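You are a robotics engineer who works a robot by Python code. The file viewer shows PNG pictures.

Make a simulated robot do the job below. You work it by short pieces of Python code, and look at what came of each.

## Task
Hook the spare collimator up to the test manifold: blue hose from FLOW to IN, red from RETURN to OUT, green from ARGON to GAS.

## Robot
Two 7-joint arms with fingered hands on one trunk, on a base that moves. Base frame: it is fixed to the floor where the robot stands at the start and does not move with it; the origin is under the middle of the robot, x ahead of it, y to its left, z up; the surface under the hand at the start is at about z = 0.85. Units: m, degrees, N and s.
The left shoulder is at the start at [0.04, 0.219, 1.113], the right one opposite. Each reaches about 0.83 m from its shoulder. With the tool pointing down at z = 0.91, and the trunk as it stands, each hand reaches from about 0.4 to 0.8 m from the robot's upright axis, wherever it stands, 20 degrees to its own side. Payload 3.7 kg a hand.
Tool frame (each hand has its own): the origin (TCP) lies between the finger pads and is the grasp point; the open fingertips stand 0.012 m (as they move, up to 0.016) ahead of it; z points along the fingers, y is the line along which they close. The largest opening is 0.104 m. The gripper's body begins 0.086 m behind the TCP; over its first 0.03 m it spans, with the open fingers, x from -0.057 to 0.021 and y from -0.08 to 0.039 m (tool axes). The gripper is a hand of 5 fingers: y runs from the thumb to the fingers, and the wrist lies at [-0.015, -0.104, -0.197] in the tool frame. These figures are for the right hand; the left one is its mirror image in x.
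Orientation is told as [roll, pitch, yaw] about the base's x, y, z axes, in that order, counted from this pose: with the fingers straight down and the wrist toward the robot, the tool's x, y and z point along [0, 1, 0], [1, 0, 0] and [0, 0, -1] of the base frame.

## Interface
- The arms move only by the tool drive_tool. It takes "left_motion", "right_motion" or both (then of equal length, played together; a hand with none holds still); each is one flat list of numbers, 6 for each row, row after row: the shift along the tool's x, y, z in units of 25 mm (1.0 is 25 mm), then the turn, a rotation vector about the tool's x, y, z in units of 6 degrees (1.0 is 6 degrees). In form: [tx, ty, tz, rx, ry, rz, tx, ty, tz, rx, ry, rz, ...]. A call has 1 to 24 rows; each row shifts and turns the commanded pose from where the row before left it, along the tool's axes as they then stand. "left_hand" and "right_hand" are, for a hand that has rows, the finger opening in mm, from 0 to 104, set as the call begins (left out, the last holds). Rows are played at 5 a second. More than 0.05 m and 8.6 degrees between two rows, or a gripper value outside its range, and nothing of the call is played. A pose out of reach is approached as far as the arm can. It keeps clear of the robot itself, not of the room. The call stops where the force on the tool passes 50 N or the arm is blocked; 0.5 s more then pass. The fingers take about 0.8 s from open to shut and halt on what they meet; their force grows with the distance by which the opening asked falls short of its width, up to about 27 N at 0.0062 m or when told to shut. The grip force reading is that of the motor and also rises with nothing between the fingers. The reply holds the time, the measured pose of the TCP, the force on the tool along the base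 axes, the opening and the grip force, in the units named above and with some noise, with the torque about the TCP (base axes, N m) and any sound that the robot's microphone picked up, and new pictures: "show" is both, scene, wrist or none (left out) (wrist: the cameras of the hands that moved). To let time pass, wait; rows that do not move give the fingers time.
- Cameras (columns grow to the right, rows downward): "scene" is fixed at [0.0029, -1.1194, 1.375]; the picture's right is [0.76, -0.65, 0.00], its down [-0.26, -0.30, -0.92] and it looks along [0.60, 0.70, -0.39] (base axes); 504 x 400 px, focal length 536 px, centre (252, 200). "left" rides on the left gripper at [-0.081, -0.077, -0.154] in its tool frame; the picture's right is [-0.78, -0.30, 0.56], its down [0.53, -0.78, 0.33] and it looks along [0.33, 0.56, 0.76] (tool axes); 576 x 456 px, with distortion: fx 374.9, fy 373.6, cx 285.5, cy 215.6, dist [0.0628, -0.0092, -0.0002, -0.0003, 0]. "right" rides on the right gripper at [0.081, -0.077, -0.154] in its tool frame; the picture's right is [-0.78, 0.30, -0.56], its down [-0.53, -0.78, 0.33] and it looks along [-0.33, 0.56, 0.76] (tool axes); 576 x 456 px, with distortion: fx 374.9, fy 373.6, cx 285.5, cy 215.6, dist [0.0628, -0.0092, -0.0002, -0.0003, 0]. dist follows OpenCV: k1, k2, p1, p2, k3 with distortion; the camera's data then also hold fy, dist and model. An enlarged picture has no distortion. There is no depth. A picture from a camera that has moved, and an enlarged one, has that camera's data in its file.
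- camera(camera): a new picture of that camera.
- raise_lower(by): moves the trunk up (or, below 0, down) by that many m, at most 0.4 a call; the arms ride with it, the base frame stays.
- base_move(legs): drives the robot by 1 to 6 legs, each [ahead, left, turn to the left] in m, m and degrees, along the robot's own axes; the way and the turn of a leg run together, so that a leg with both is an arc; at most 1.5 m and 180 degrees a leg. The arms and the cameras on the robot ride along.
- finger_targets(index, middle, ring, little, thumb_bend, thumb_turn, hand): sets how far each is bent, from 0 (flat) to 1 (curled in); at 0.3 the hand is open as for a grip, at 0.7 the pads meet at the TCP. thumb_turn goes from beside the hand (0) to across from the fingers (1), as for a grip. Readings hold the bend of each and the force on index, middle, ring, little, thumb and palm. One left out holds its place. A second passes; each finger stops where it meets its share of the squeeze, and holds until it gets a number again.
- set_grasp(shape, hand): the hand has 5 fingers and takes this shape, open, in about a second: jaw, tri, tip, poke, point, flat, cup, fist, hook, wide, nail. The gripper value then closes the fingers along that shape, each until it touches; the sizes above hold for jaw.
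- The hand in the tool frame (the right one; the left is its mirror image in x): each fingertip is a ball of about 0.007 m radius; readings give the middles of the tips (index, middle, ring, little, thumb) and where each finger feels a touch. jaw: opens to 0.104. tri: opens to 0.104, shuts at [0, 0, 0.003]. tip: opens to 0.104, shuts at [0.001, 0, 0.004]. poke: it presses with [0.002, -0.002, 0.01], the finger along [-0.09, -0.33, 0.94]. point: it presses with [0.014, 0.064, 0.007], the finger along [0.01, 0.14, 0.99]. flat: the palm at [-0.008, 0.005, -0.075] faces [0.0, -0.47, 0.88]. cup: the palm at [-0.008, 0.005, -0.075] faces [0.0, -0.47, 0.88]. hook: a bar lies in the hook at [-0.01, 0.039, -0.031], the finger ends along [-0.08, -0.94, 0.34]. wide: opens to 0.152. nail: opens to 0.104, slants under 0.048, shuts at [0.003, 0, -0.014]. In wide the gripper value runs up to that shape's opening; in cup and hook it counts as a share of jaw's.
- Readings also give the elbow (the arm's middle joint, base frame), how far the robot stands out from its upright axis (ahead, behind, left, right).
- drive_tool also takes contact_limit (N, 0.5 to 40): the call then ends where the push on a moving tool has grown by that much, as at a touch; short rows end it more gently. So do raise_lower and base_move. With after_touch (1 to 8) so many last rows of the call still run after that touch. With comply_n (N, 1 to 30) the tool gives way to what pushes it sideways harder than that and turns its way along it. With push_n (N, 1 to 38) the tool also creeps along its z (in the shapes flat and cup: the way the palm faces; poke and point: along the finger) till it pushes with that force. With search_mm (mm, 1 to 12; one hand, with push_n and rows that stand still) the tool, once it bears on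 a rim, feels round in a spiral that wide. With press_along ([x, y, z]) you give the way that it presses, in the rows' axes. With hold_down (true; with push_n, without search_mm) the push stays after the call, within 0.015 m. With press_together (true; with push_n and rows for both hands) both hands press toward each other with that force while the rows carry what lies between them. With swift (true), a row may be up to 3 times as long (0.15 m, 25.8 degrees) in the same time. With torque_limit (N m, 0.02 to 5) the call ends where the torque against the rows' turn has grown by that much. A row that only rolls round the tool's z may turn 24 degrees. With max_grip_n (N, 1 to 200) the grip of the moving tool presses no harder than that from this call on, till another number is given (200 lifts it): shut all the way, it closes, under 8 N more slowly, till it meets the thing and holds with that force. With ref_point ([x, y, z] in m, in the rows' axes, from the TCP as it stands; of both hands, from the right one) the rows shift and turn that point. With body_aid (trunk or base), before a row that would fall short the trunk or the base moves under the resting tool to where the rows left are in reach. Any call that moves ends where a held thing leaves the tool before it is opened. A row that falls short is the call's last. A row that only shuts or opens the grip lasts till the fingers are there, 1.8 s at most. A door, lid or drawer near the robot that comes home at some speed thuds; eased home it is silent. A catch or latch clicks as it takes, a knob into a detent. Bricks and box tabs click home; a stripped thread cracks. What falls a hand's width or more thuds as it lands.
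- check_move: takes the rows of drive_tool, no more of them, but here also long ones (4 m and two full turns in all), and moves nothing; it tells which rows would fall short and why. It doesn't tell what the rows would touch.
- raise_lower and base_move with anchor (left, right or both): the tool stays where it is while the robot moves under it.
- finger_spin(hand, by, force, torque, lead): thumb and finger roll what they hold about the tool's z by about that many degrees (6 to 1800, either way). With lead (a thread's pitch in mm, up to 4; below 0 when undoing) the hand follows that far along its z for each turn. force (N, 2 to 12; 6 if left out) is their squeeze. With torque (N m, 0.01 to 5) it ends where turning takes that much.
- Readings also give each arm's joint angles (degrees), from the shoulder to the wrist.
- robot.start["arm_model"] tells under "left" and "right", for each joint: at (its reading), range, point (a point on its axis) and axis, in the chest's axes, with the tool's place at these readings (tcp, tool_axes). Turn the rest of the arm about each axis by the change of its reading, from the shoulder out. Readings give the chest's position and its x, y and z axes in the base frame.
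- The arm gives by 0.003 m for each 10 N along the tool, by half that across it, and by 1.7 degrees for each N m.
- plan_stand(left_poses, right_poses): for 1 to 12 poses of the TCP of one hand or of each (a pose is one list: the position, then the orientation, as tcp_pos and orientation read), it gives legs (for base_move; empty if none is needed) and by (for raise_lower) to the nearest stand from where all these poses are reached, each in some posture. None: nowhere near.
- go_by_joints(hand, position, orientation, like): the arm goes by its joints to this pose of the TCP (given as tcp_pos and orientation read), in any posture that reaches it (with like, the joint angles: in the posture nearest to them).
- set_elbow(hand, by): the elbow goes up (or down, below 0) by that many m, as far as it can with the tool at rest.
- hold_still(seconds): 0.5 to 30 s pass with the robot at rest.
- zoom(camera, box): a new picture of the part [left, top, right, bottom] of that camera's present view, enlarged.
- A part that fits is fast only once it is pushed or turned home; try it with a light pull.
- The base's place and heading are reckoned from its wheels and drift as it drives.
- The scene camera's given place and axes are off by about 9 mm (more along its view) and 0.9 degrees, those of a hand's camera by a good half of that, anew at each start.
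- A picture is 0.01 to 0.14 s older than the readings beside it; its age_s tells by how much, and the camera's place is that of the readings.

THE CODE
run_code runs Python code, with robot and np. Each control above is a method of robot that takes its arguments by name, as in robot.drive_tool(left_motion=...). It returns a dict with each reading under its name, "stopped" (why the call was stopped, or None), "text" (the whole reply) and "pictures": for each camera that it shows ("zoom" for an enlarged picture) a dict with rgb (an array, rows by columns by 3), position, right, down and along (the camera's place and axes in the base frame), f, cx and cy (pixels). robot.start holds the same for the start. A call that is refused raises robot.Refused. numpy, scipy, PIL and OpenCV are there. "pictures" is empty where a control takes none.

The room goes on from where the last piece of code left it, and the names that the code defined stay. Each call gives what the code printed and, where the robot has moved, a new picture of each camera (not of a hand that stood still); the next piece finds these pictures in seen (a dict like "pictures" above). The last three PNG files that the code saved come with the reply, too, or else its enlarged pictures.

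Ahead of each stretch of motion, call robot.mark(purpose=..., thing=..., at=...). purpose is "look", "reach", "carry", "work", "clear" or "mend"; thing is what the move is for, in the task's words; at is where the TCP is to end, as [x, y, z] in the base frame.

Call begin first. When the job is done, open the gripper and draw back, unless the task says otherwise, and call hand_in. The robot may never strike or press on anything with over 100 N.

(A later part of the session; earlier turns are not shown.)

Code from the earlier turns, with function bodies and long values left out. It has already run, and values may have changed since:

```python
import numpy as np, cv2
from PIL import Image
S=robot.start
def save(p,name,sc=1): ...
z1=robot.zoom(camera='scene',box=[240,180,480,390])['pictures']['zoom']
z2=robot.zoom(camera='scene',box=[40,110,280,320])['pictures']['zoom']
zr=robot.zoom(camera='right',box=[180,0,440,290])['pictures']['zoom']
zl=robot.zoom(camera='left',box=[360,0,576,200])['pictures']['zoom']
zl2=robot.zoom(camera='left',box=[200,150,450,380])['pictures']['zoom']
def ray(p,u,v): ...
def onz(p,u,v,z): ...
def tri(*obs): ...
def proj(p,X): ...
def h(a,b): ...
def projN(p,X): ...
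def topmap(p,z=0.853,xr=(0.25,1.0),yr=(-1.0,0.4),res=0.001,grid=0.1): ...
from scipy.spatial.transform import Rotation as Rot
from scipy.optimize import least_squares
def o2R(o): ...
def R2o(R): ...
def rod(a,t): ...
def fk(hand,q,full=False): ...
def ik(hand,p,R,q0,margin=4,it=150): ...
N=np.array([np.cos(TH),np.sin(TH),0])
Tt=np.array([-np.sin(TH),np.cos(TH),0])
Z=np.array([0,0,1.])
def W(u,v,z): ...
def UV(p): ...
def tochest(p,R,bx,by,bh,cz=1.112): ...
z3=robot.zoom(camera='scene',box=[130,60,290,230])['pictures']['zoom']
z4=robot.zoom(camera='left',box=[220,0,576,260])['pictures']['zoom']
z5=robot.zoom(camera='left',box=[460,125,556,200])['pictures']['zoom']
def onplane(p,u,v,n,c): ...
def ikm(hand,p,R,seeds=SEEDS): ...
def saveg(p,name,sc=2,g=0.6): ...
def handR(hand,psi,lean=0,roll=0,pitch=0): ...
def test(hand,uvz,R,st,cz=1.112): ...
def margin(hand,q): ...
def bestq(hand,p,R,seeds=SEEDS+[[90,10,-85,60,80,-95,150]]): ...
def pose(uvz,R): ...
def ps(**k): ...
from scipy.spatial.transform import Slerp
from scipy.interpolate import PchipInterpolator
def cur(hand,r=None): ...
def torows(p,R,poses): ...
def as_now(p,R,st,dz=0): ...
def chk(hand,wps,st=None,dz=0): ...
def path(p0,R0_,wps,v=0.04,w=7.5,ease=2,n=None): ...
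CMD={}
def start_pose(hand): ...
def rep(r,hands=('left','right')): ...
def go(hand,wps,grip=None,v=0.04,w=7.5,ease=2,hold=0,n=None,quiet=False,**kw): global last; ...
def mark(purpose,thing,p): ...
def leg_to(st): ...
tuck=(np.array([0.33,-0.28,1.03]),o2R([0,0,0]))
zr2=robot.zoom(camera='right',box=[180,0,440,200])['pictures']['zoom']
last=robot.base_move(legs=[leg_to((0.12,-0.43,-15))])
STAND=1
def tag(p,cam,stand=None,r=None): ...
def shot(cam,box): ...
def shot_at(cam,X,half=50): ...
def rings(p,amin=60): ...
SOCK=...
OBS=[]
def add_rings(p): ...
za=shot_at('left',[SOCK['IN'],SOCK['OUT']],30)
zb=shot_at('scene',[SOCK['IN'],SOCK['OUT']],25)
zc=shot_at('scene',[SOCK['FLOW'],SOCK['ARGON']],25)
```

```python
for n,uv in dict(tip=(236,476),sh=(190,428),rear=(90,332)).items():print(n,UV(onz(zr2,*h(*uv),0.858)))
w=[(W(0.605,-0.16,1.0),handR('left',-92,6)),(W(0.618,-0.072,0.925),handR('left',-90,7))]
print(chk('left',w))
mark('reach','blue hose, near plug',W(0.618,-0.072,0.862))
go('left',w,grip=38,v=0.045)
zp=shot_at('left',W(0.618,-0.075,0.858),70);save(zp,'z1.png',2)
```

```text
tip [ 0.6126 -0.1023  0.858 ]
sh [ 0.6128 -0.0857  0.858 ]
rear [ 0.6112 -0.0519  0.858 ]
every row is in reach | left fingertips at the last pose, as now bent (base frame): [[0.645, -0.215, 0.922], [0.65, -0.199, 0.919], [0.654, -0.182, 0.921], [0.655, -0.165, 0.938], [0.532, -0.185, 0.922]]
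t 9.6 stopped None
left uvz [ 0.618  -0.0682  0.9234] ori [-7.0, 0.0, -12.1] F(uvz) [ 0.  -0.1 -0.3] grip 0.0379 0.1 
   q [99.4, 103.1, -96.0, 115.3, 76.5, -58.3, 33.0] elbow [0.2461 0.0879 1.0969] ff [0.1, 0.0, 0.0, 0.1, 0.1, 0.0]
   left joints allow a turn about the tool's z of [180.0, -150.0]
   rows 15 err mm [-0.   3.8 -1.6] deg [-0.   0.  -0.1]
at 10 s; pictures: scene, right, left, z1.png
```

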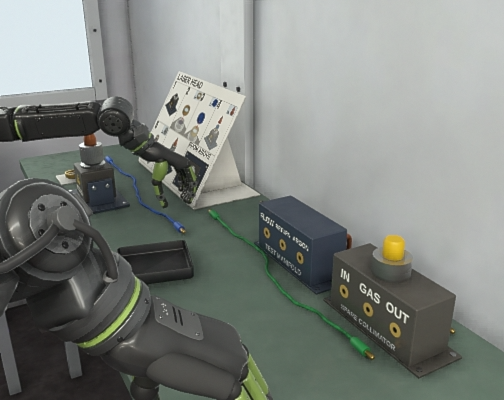

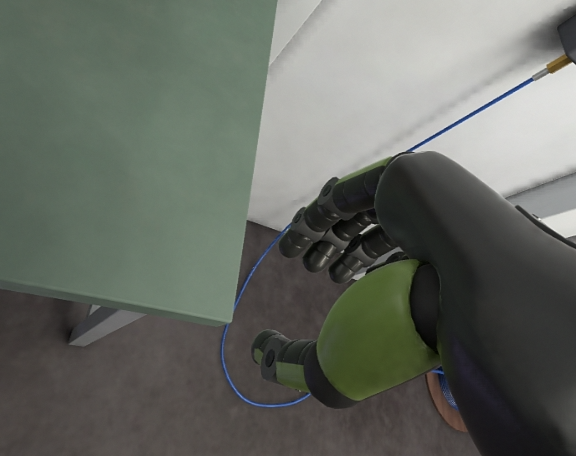

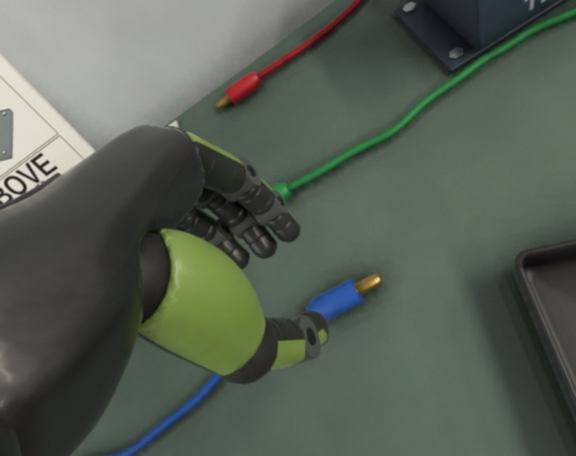

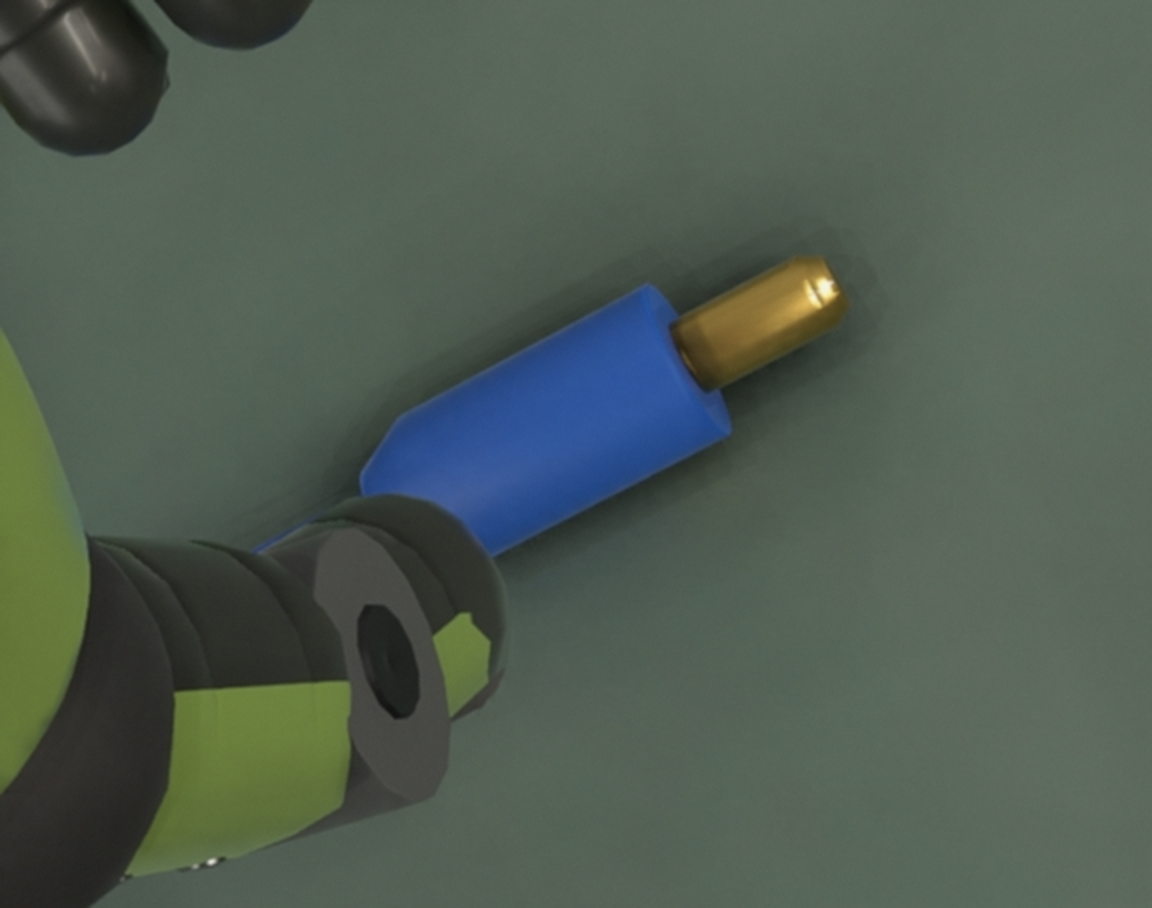

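```python
print(last['robot x, y, heading'],last['chest position'],last['left_fingertips'])
def tipsW(hand,r=None):
    r=r or last;p,R=cur(hand,r);return p+np.array(r[hand+'_fingertips'])@R.T
def overlay(p,pts,name,rad=0.007,sc=2,col=(255,255,0)):
    im=np.array(Image.fromarray(p['rgb']).resize((p['rgb'].shape[1]*sc,p['rgb'].shape[0]*sc),Image.LANCZOS))
    for X in pts:
        u=proj(p,X)*sc+(sc-1)/2;r=rad*p['f']*sc/((X-p['position'])@p['along'])
        cv2.circle(im,(int(round(u[0])),int(round(u[1]))),int(r),col,1,cv2.LINE_AA);cv2.circle(im,(int(round(u[0])),int(round(u[1]))),2,col,-1)
    Image.fromarray(im).save(name)
zf=shot('left',[215,195,400,365]);overlay(zf,tipsW('left'),'z1.png')
zg=shot('left',[190,0,500,140]);save(zg,'z2.png',2)
zs=shot('scene',[140,160,230,245]);overlay(zs,tipsW('left'),'z3.png')
for n,uv in dict(tip=(832,280),sh=(690,357)).items():print(n,UV(onz(zp,*h(*uv),0.858)))
```

```text
[0.0232, -0.4476, -27.5] [0.0244, -0.4438, 1.1072] [[-0.0058, 0.0258, 0.0045], [0.0107, 0.0259, 0.0038], [0.0274, 0.0266, 0.0007], [0.0421, 0.0289, -0.0125], [-0.0001, -0.0267, 0.0028]]
tip [ 0.6226 -0.1043  0.858 ]
sh [ 0.6222 -0.0888  0.858 ]
at 10 s; pictures: z1.png, z2.png, z3.png
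```

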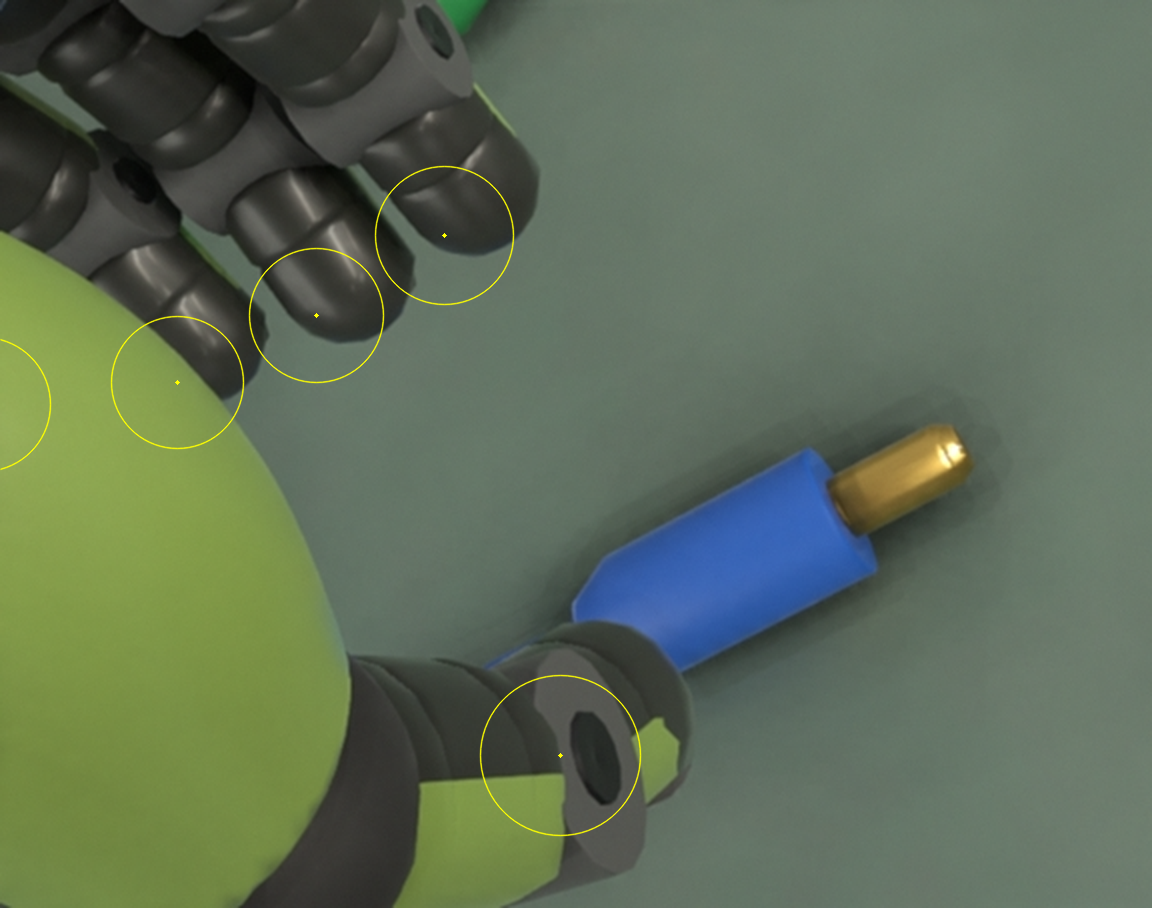

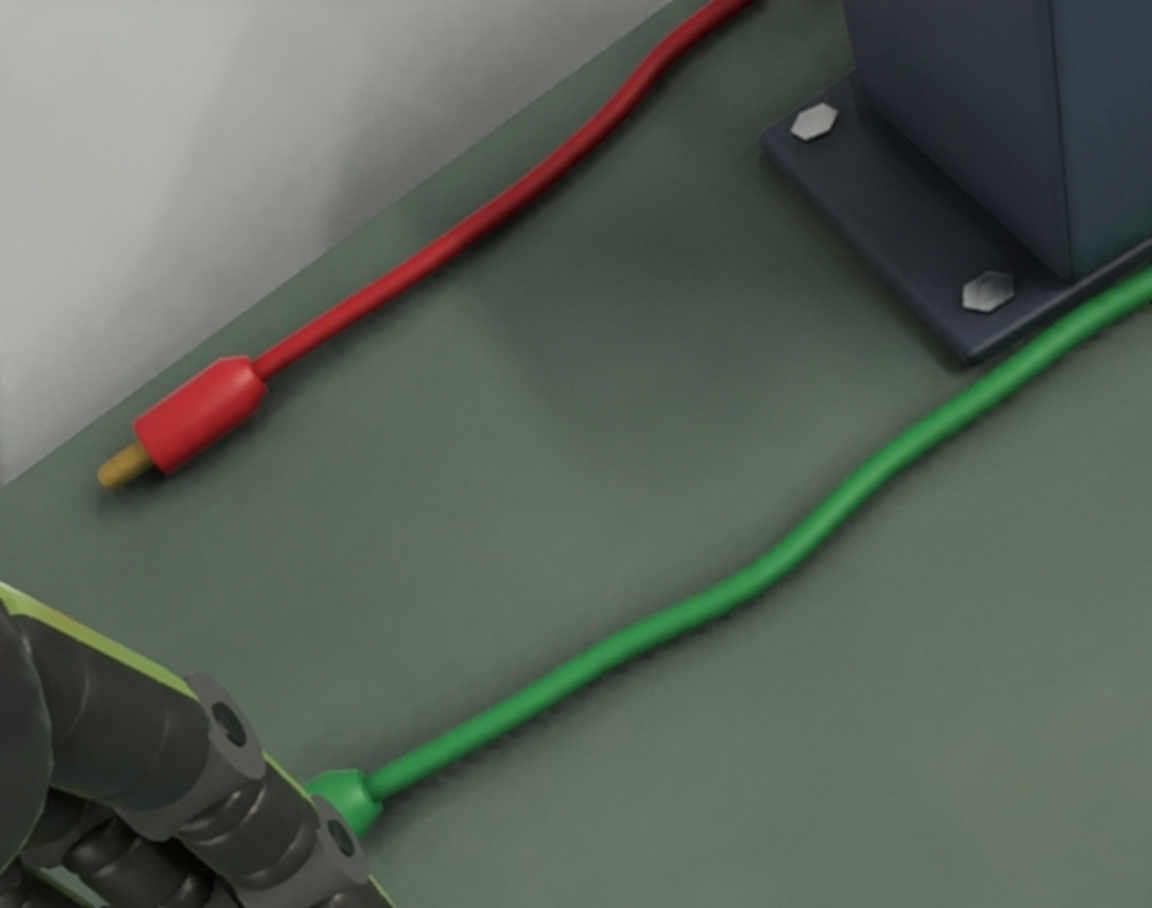

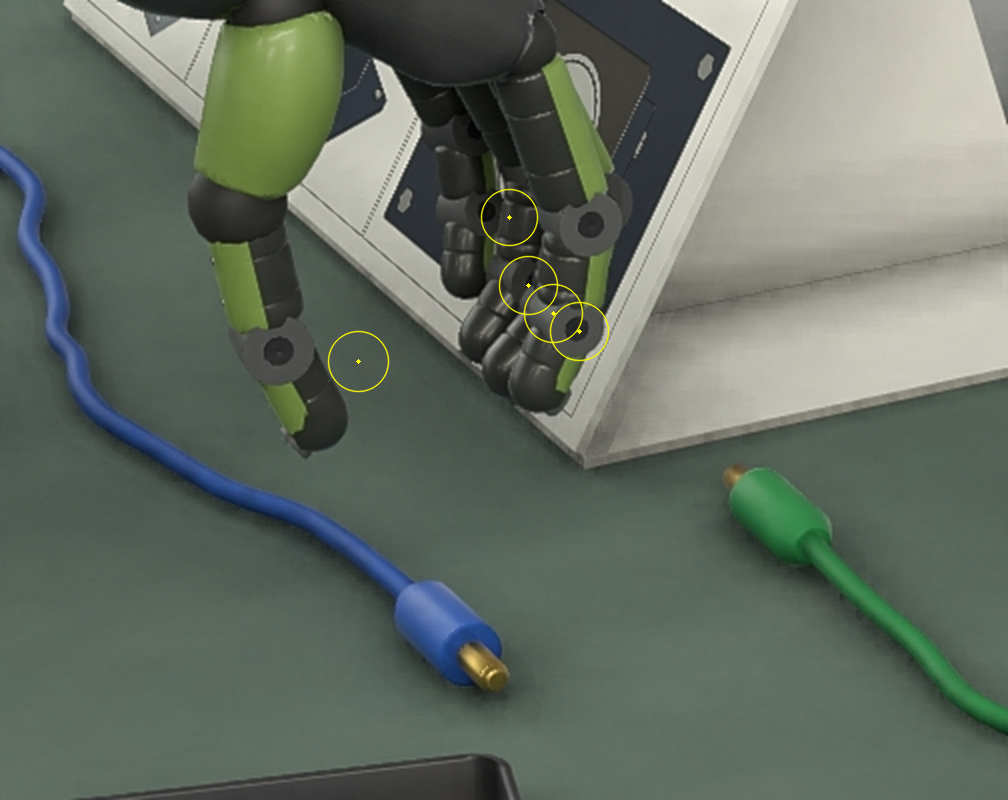

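```python
def ob(p,**d):
    for k,uv in d.items():OBS.append((p,k,*h(*uv)))
ob(zl,gL_tip=(446,549),gL_rear=(612,477),rL_tip=(367,238),rL_rear=(512,160))
ob(z5,bR_tip=(815,308),bR_sh=(646,380),bR_rear=(303,521))
ob(zr,boltF=(304,315),rL_rear=(233,15),gL_rear=(20,80))
ob(zr2,bR_tip=(232,473),bR_sh=(190,428),bR_rear=(92,332),gL_tip=(217,110),gL_rear=(336,246),rL_tip=(467,14),rL_rear=(564,127),boltF=(705,573),boltB=(777,474))
ob(zp,bR_tip=(832,280),bR_sh=(690,357))
ob(zg,rL_tip=(103,480),rL_rear=(258,372),gL_rear=(372,790),boltB=(814,121),boltF=(988,291))
ob(zs,bR_tip=(496,680),bR_sh=(472,655),gL_rear=(815,546))
ob(za,gR_tip=(945,410),gR_sh=(888,470));ob(zb,gR_sh=(440,765));ob(z1,gR_tip=(552,676))
FOBS=[]  # (picture, point by the readings, stand, u, v)
tw=tipsW('left')
for i,uv in ((0,(474,190)),(1,(346,279)),(4,(612,700))):FOBS.append((zf,tw[i],1,*h(*uv)))
for i,uv in ((0,(538,384)),(3,(464,273)),(4,(318,421))):FOBS.append((zs,tw[i],1,*h(*uv)))
BASEXY={0:np.zeros(3),1:np.array([*last['robot x, y, heading'][:2],0])}
ZK={k:0.858 for k in 'gL_tip gL_rear rL_tip rL_rear bR_tip bR_sh bR_rear gR_tip gR_sh'.split()}
CAL={};LM={}
def drift(c,s):
    if s==0:return np.eye(3),np.zeros(3)
    d=c.get(s,c.get(s-1,np.zeros(3)));R=rod(Z,d[2]);return R,BASEXY[s]-R@BASEXY[s]+[d[0],d[1],0]
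def fix(p,c=None,true=True):
    c=c or CAL;d=c[p['cam']];A=np.stack([p['right'],p['down'],p['along']],1)
    pos=p['position']+A@d[:3];A=A@Rot.from_rotvec(d[3:]).as_matrix()
    if p['cam']!='scene':
        if true:R,t=drift(c,p['stand']);pos=R@pos+t;A=R@A
    elif not true:
        R,t=drift(c,STAND);pos=R.T@(pos-t);A=R.T@A
    q=dict(p);q.update(position=pos,right=A[:,0],down=A[:,1],along=A[:,2]);return q
def here(X):
    R,t=drift(CAL,STAND);return R.T@(X-t)
def bundle(verbose=True):
    names=sorted({o[1] for o in OBS});stands=sorted(BASEXY)[1:]
    pics={id(o[0]):o[0] for o in OBS+FOBS if o[0]['cam']!='scene'};pid={k:i for i,k in enumerate(pics)}
    for k in names:
        if k not in LM:
            o=[(a,u,v) for a,b,u,v in OBS if b==k];LM[k]=SOCK[k] if k in SOCK else onz(*o[0],0.858)
    x0=np.concatenate([CAL.get(k,np.zeros(6)) for k in ('left','right','scene')]+[CAL.get(s,CAL.get(s-1,np.zeros(3))) for s in stands]+[LM[k] for k in names]+[[0.858]])
    def un(x):
        c={'left':x[:6],'right':x[6:12],'scene':x[12:18]};i=18
        for s in stands:c[s]=x[i:i+3];i+=3
        return c,{k:x[i+3*j:i+3*j+3] for j,k in enumerate(names)},x[-1]
    def err(q,X,u,v):
        return (proj(q,X)-[u,v])*((X-q['position'])@q['along'])/q['f']
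    def res(x,show=False):
        c,L,z=un(x);r=[];F={}
        def f(p):
            if id(p) not in F:F[id(p)]=fix(p,c)
            return F[id(p)]
        for p,k,u,v in OBS:
            e=err(f(p),L[k],u,v);r+=list(e/(0.0006 if p['cam']=='scene' else 0.0004+0.0015*np.linalg.norm(L[k]-p['position'])))
            if show and np.linalg.norm(e)>0.0012:print('  res',p['cam'],p['stand'],k,(e*1000).round(1))
        for p,X,s,u,v in FOBS:
            R,t=drift(c,s);e=err(f(p),R@X+t,u,v);r+=list(e/0.0007)
            if show and np.linalg.norm(e)>0.0012:print('  res tip',p['cam'],(e*1000).round(1))
        for k in ('left','right'):r+=list(c[k][:3]/0.004)+list(c[k][3:]/0.007)
        r+=list(c['scene'][:3]/0.008)+list(c['scene'][3:]/0.012)
        pv=np.zeros(3)
        for s in stands:r+=list((c[s]-pv)/[0.006,0.006,0.012]);pv=c[s]
        for k in names:
            if k in ZK:r.append((L[k][2]-z)/0.0005)
        r.append((z-ZT[0])/ZT[1])
        for g in (('FLOW','RETURN','ARGON'),('IN','GAS','OUT')):
            r+=list((L[g[0]]+L[g[2]]-2*L[g[1]])/0.0001);r.append((np.linalg.norm(L[g[0]]-L[g[2]])-0.12)/0.001);r.append((L[g[0]][2]-L[g[2]][2])/0.0001)
        r.append((L['FLOW'][2]-L['IN'][2])/0.0005)
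        return np.array(r)
    s=least_squares(res,x0,loss='soft_l1',f_scale=1.5,x_scale=0.005,max_nfev=30)
    c,L,z=un(s.x);CAL.update(c);LM.update(L)
    if verbose:
        res(s.x,True);print('cost',s.cost,len(s.fun),'plug z',z)
        for k,v in c.items():print(k,(v[:3]*1000).round(1),np.degrees(v[3:]).round(2))
        for k in L:print(k,UV(here(L[k])))
ZT=(0.858,0.003)
bundle()
```

```text
res left 1 gR_tip [-0.6  1.1]
cost 10.83800055464908 146 plug z 0.8584671508850948
left [-3.3  5.1  1.4] [ 0.16 -0.02  0.25]
right [ 1.8 -1.1 -4.6] [ 0.26 -0.24 -0.12]
scene [  3.3  -5.9 -10.1] [0.26 0.17 0.46]
1 [-2.9  0.2  3.2] []
ARGON [ 0.7338 -0.3851  0.9007]
FLOW [ 0.7337 -0.265   0.9007]
GAS [ 0.7342 -0.5744  0.9005]
IN [ 0.7341 -0.5144  0.9005]
OUT [ 0.7342 -0.6343  0.9005]
RETURN [ 0.7338 -0.325   0.9007]
bR_rear [ 0.6191 -0.0487  0.8584]
bR_sh [ 0.62   -0.0831  0.8584]
bR_tip [ 0.6199 -0.0987  0.8585]
boltB [ 0.8162 -0.2203  0.855 ]
boltF [ 0.745  -0.2198  0.8559]
gL_rear [ 0.7176 -0.0684  0.8585]
gL_tip [ 0.7193 -0.0182  0.8584]
gR_sh [ 0.7023 -0.6135  0.8584]
gR_tip [ 0.7016 -0.6278  0.8586]
rL_rear [ 0.8545 -0.0839  0.8585]
rL_tip [ 0.8554 -0.0339  0.8585]
at 10 s; pictures: none, as the robot has not moved
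```

```python
Rg=handR('left',-89,7)
go('left',[(W(0.620,-0.0655,0.869),Rg)],grip=32,v=0.025)
go('left',[(W(0.620,-0.0655,0.860),Rg)],n=4,ease=0,contact_limit=2.0)
print(UV(tipsW('left')[1]),last['left_fingertips'],last['text'][-400:])
zf=shot('left',[215,195,400,365]);overlay(fix(zf,true=False),tipsW('left'),'z1.png')
zs=shot('scene',[140,180,220,255]);save(zs,'z3.png',2)
```

```text
t 11.0 stopped None
left uvz [ 0.62   -0.0674  0.8705] ori [-7.0, 0.1, -11.3] F(uvz) [ 0.8 -0.1  0.6] grip 0.032 0.1 
   q [94.3, 102.1, -102.0, 114.3, 70.2, -48.5, 37.8] elbow [0.2494 0.0885 1.1001] ff [0.0, 0.0, 0.0, 0.1, 0.0, 0.0]
   left joints allow a turn about the tool's z of [190.0, -140.0]
   rows 5 err mm [-0.  -1.9  1.5] deg [ 0.   0.1 -0.3]
t 12.5 stopped stopped in row 4 (left hand): the force on the tool changed by as much as was asked; the commanded pose now lies on the row's line, as far along as the tool got
left uvz [ 0.6204 -0.0688  0.8647] ori [-7.0, 0.0, -11.2] F(uvz) [-0.2  1.2  2. ] grip 0.0322 0.0 
   q [93.4, 101.9, -102.8, 114.2, 69.0, -46.9, 38.7] elbow [0.2506 0.0876 1.103 ] ff [0.0, 1.9, 0.0, 0.0, 0.0, 0.1]
   left_touch [None, [0.0149, 0.0202, 0.0128], None, None, None]
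   left joints allow a turn about the tool's z of [190.0, -140.0]
   stopped in row 4 (left hand) the force on the tool changed by as much as was asked; the commanded pose now lies on the row's line, as far along as the tool got
   rows 4 err mm [ 0.4 -3.3  4.7] deg [-0.   0.  -0.2]
[ 0.6427 -0.0581  0.8599] [[-0.0057, 0.0232, 0.0044], [0.0109, 0.0225, 0.0035], [0.0264, 0.0236, 0.0005], [0.0418, 0.0261, -0.0124], [0.0004, -0.024, 0.0029]]  up): [-0.346, 0.125]
robot x, y, heading: [0.0232, -0.4476, -27.5]
stands out: [0.448, 0.377, 0.592, 0.595]
chest position: [0.0243, -0.4438, 1.1072]
chest axes: [[0.8889, -0.458, 0.0005], [0.458, 0.8889, -0.0004], [-0.0002, 0.0006, 1.0]]
stopped in row 4 (left hand): the force on the tool changed by as much as was asked; the commanded pose now lies on the row's line, as far along as the tool got
at 12 s; pictures: scene, left, z1.png, z3.png
```

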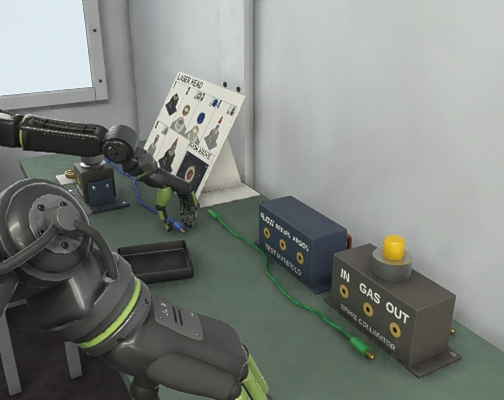

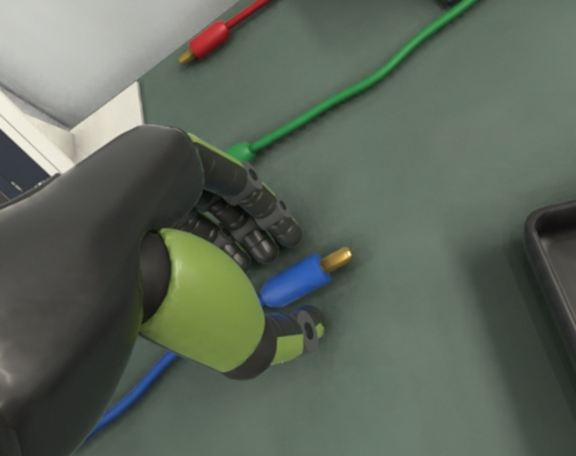

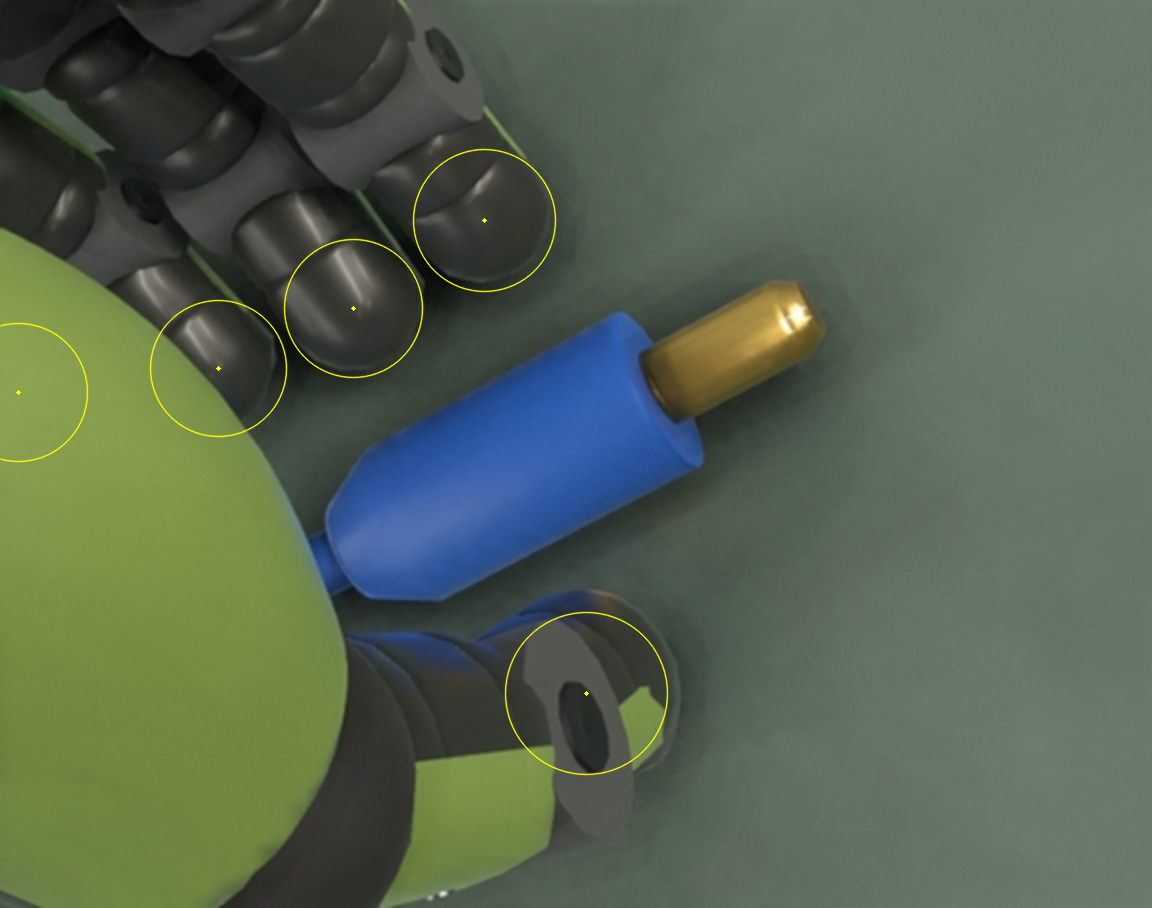

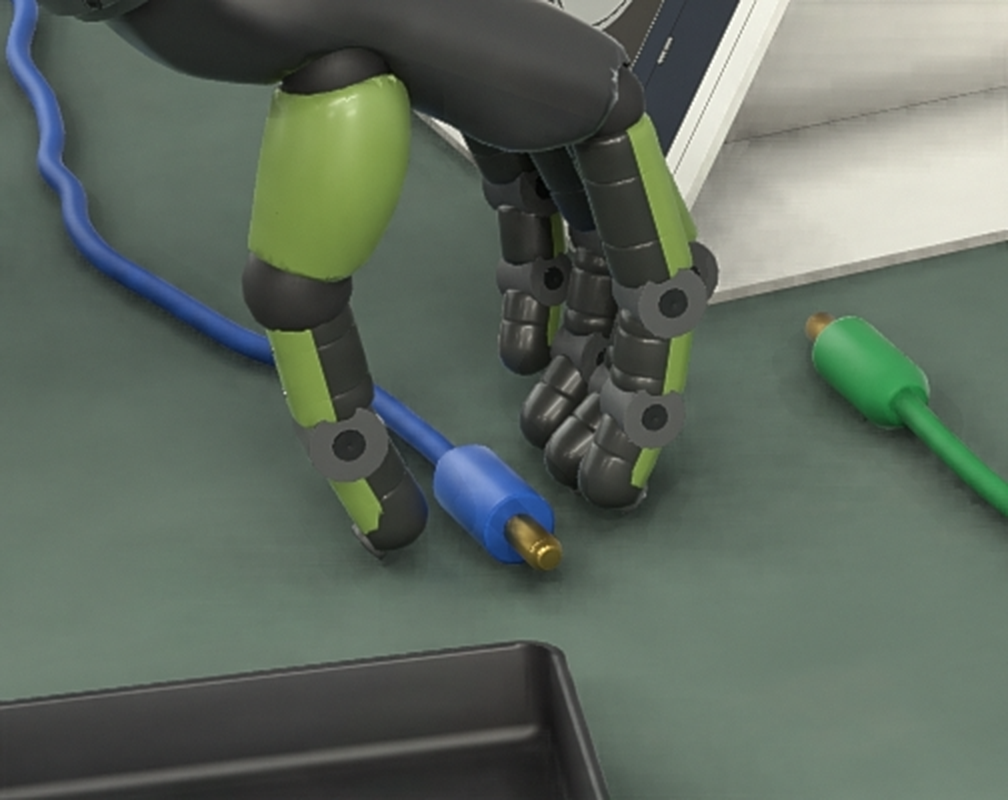

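```python
tag(zf,'left');ob(zf,bR_tip=(808,308),bR_sh=(665,388),bR_rear=(338,562))
ZT=(0.858,0.0007);bundle(False)
p,R=cur('left');print([ (R.T@(here(LM[k])-p)*1000).round(1) for k in ('bR_tip','bR_sh','bR_rear')])
sh=here(LM['bR_sh']);tg=sh+0.0175*Tt;tg[2]=0.8636
go('left',[(tg,handR('left',-89,3))],n=2,ease=0)
last=robot.drive_tool(left_motion=[0]*6,left_hand=8);rep(last,('left',));print(last['left_fingertips'])
zf=shot('left',[215,195,400,365]);overlay(fix(zf,true=False),tipsW('left'),'z1.png')
zs=shot('scene',[140,180,220,255]);save(zs,'z3.png',2)
```

```text
[array([-29.3,  -0.7,  10. ]), array([-13.9,  -0.5,   8.2]), array([20.9, -0.8,  3.9])]
t 14.0 stopped None
left uvz [ 0.6206 -0.0663  0.8618] ori [-3.1, -0.3, -10.8] F(uvz) [1.2 0.2 2. ] grip 0.0322 0.0 
   q [92.8, 101.2, -102.4, 115.9, 63.7, -49.7, 42.0] elbow [0.2543 0.0873 1.1063] ff [0.0, 2.3, 0.0, 0.0, 0.0, 0.1]
   left_touch [None, [0.0158, 0.0208, 0.0118], None, None, None]
   left joints allow a turn about the tool's z of [190.0, -140.0]
   rows 2 err mm [ 0.5 -0.2 -1.8] deg [-0.2 -0.3  0.2]
t 14.7 stopped None
left uvz [ 0.6195 -0.0661  0.8612] ori [-3.1, 0.0, -10.7] F(uvz) [ 0.1 -0.9  1.7] grip 0.0151 27.2 
   q [92.8, 101.2, -102.4, 115.9, 63.8, -49.8, 41.9] elbow [0.2543 0.0873 1.1063] ff [11.2, 4.0, 0.0, 0.0, 13.1, 0.0]
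   left_mean force [-0.03, -0.24, 2.63]
   left_touch [[-0.0056, 0.0097, 0.0045], [0.0103, 0.01, 0.0033], None, None, [0.0001, -0.0064, 0.0037]]
   right_mean force [0.18, -0.29, -0.01]
   left joints allow a turn about the tool's z of [190.0, -140.0]
[[-0.0066, 0.0133, 0.0034], [0.0105, 0.0134, 0.0035], [0.0277, 0.0111, 0.0009], [0.0426, 0.0134, -0.0123], [0.0004, -0.0118, 0.0018]]
at 15 s; pictures: scene, left, z1.png, z3.png
```

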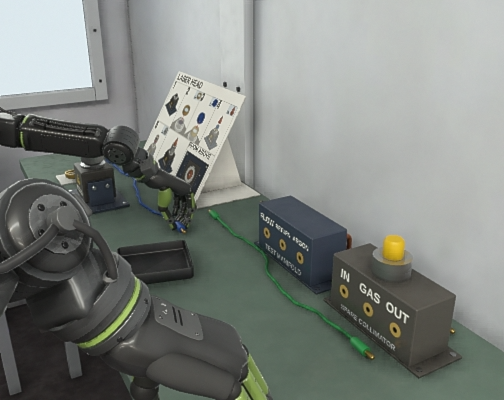

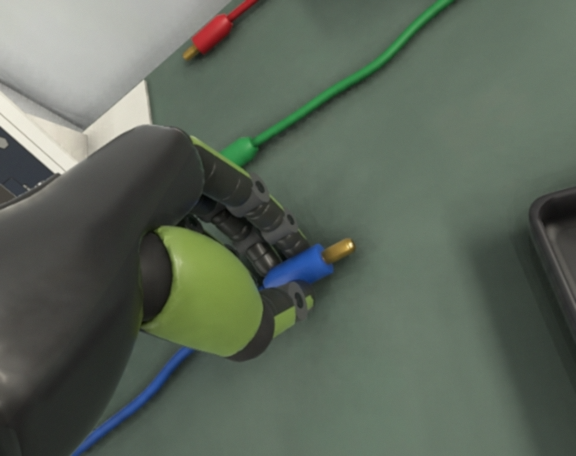

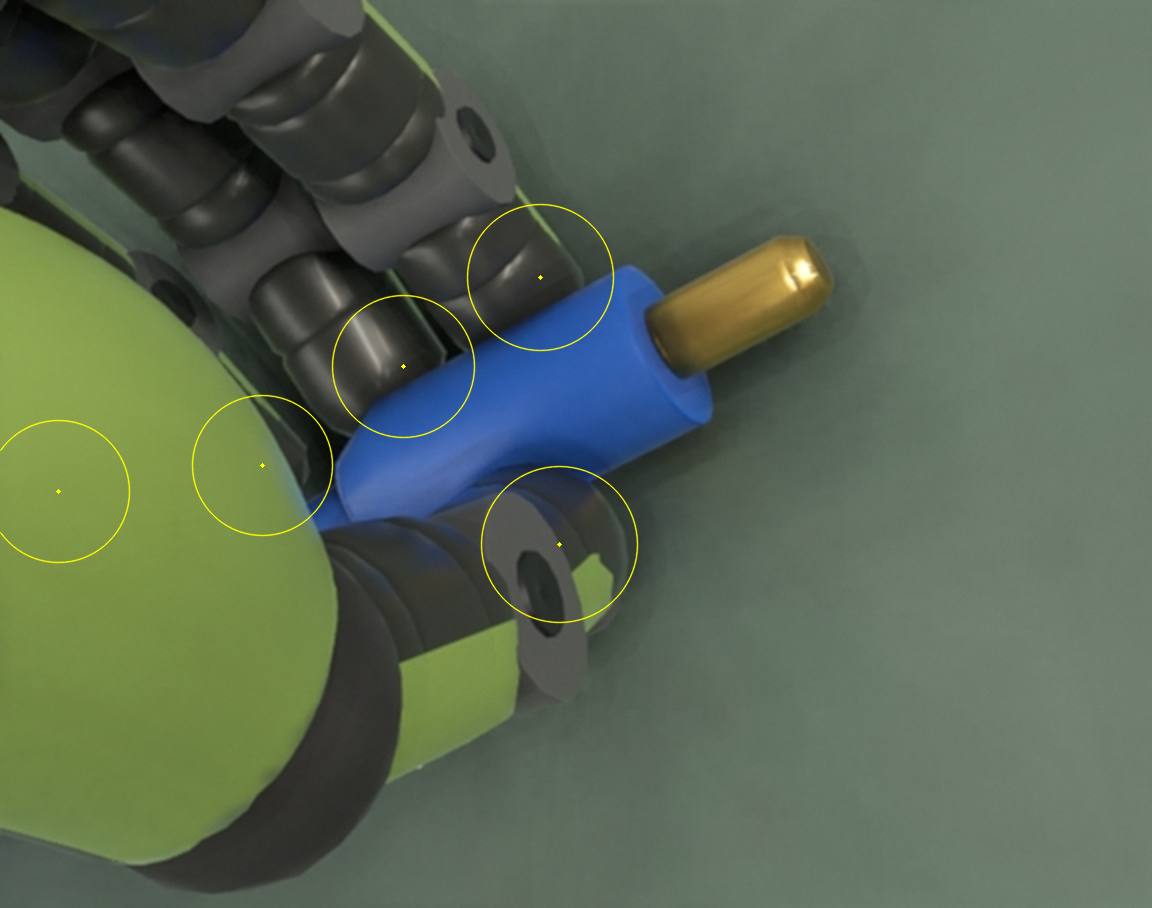

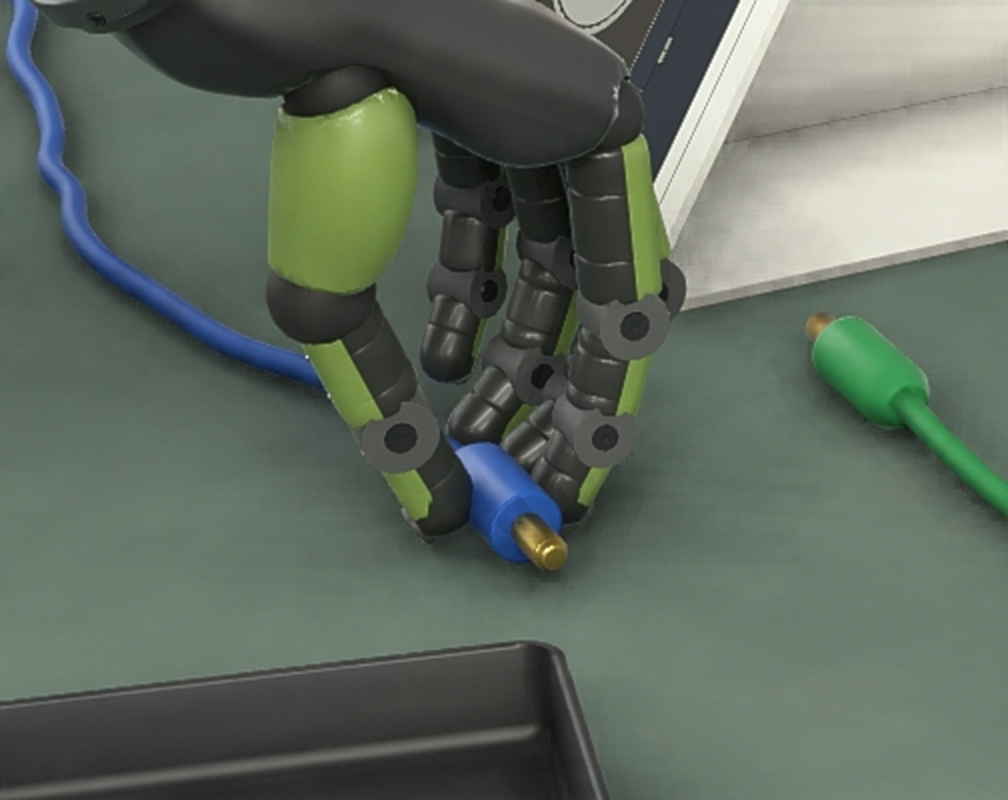

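```python
p,R=cur('left');q=fix(zf,true=False)
PL={'tip':R.T@(onz(q,*h(815,264),0.858)-p),'sh':R.T@(onz(q,*h(670,342),0.858)-p)};print(PL)
IN=here(LM['IN']);Ri=handR('left',0,3,25)
pre=IN-0.10*N+0.005*Z
w=[(W(0.622,-0.085,0.90),handR('left',-87,3)),(W(0.63,-0.31,0.935),handR('left',-52,3,12)),(pre,Ri)]
print(chk('left',w+[(IN-0.008*N,Ri)]))
mark('carry','blue hose plug to IN',IN-0.017*N)
go('left',w,v=0.035,w=6.5)
zf=shot('left',[250,120,576,330]);save(zf,'z1.png',2)
zs=shot_at('scene',[IN,pre],25);save(zs,'z3.png',2)
```

```text
{'tip': array([-0.031 , -0.    ,  0.0049]), 'sh': array([-0.0159,  0.0005,  0.0041])}
every row is in reach | left fingertips at the last pose, as now bent (base frame): [[0.613, -0.646, 0.892], [0.595, -0.641, 0.892], [0.578, -0.64, 0.895], [0.564, -0.632, 0.906], [0.601, -0.665, 0.905]]
t 20.1 stopped None
left uvz [ 0.6359 -0.5147  0.9036] ori [-2.9, 24.9, 78.3] F(uvz) [ 0.7  0.9 -0.7] grip 0.0055 0.6 
   q [93.5, 16.2, -91.0, 78.9, 88.4, -101.9, 169.2] elbow [ 0.5284 -0.2439  1.1225] ff [1.8, 0.6, 0.0, 0.0, 3.6, 0.0]
   left_touch [[-0.005, 0.0061, 0.0059], [0.0093, 0.0048, 0.0052], None, None, [-0.0007, -0.0095, 0.0059]]
   left joints allow a turn about the tool's z of [360.0, 0.0]
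   rows 18 err mm [ 1.4  0.6 -1.9] deg [0.1 0.1 0.3]
at 20 s; pictures: scene, left, z1.png, z3.png
```

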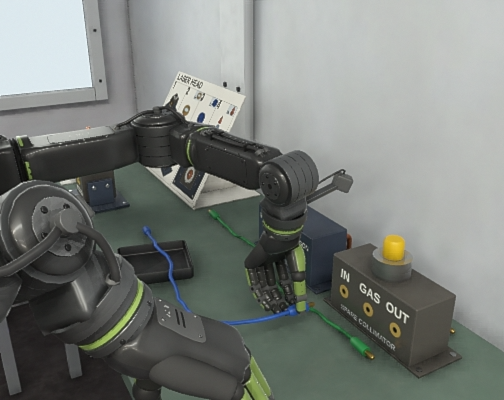

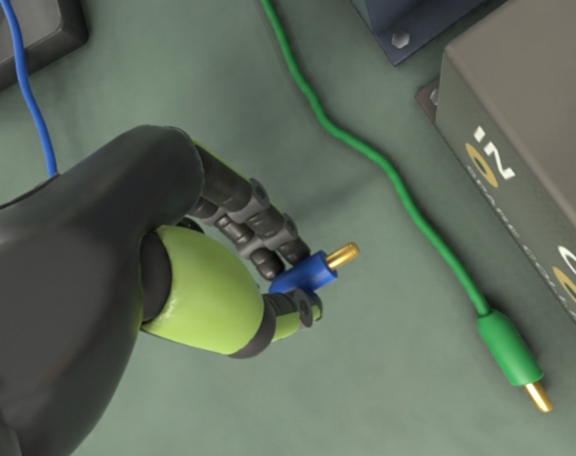

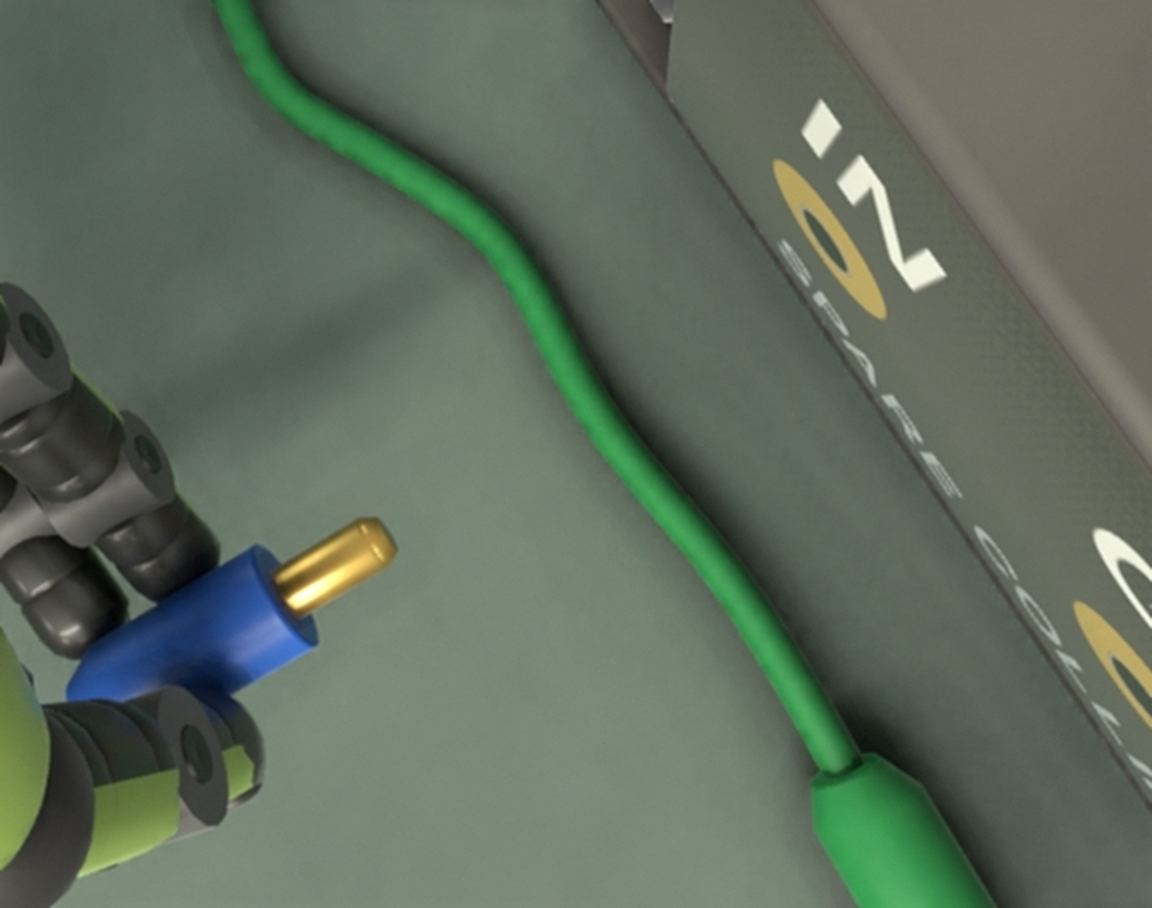

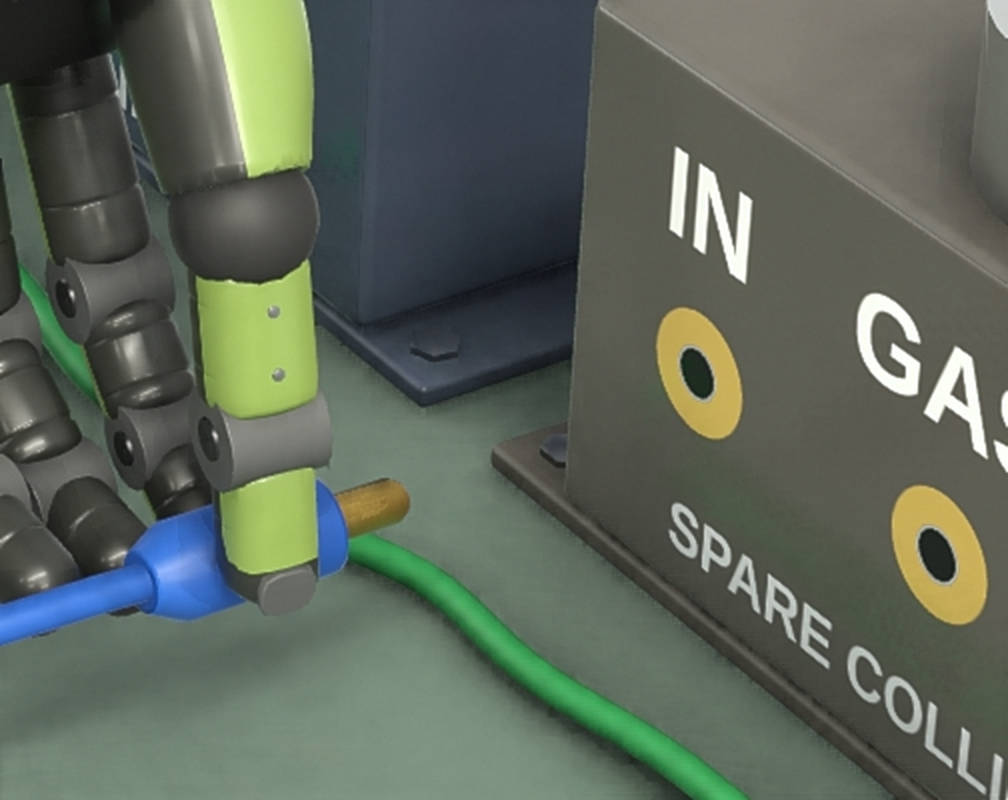

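```python
print(last['text'])
zf2=shot('left',[235,205,385,345]);overlay(fix(zf2,true=False),tipsW('left'),'z1.png')
zs2=shot('scene',[245,275,330,335]);save(zs2,'z2.png',2)
zs3=shot('scene',[100,200,300,360]);save(zs3,'z3.png',2)
```

```text
time_s: 20.1
left_tcp_pos: [0.515, -0.6357, 0.9036]
left_orientation: [-2.9, 24.9, 78.3]
left_wrist_force: [0.9, 0.7, -0.7]
left_wrist_torque: [-0.01, -0.03, -0.03]
left_grip_width: 0.0055
left_gripper_force: 0.6
left_shape: jaw
left_bend: [0.66, 0.66, 0.7, 0.71, 0.68, 1.0]
left_finger forces: [1.8, 0.6, 0.0, 0.0, 3.6, 0.0]
left_fingertips: [[-0.0065, 0.0113, 0.0057], [0.0107, 0.0102, 0.004], [0.028, 0.0056, 0.0015], [0.0423, 0.0064, -0.0118], [-0.0017, -0.0168, 0.0039]]
left_touch: [[-0.005, 0.0061, 0.0059], [0.0093, 0.0048, 0.0052], -, -, [-0.0007, -0.0095, 0.0059]]
left_joint angles: [93.5, 16.2, -91.0, 78.9, 88.4, -101.9, 169.2]
left_elbow: [0.4662, -0.3484, 1.1225]
right_tcp_pos: [0.1889, -0.8431, 1.0306]
right_orientation: [0.1, 0.1, -27.3]
right_wrist_force: [0.5, -0.2, -0.2]
right_wrist_torque: [0.03, 0.0, -0.02]
right_grip_width: 0.04
right_gripper_force: 0.0
right_shape: jaw
right_bend: [0.55, 0.55, 0.54, 0.55, 0.54, 1.0]
right_finger forces: [0.1, 0.0, 0.0, 0.1, 0.0, 0.0]
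right_fingertips: [[0.0054, 0.0276, 0.0029], [-0.0105, 0.026, 0.0031], [-0.0275, 0.0281, -0.0007], [-0.0422, 0.0299, -0.0118], [0.0001, -0.0281, 0.0026]]
right_joint angles: [12.2, 107.9, 15.2, 142.6, 91.7, -70.7, 58.5]
right_elbow: [-0.1813, -0.9222, 1.2106]
left joints allow a turn about the tool's z of: [360.0, 0.0]
trunk travel left (down, up): [-0.346, 0.125]
robot x, y, heading: [0.0232, -0.4476, -27.5]
stands out: [0.553, 0.378, 0.351, 0.596]
chest position: [0.0261, -0.4449, 1.1045]
chest axes: [[0.8889, -0.458, -0.0013], [0.458, 0.8889, 0.0013], [0.0005, -0.0018, 1.0]]
at 20 s; pictures: z1.png, z2.png, z3.png
```

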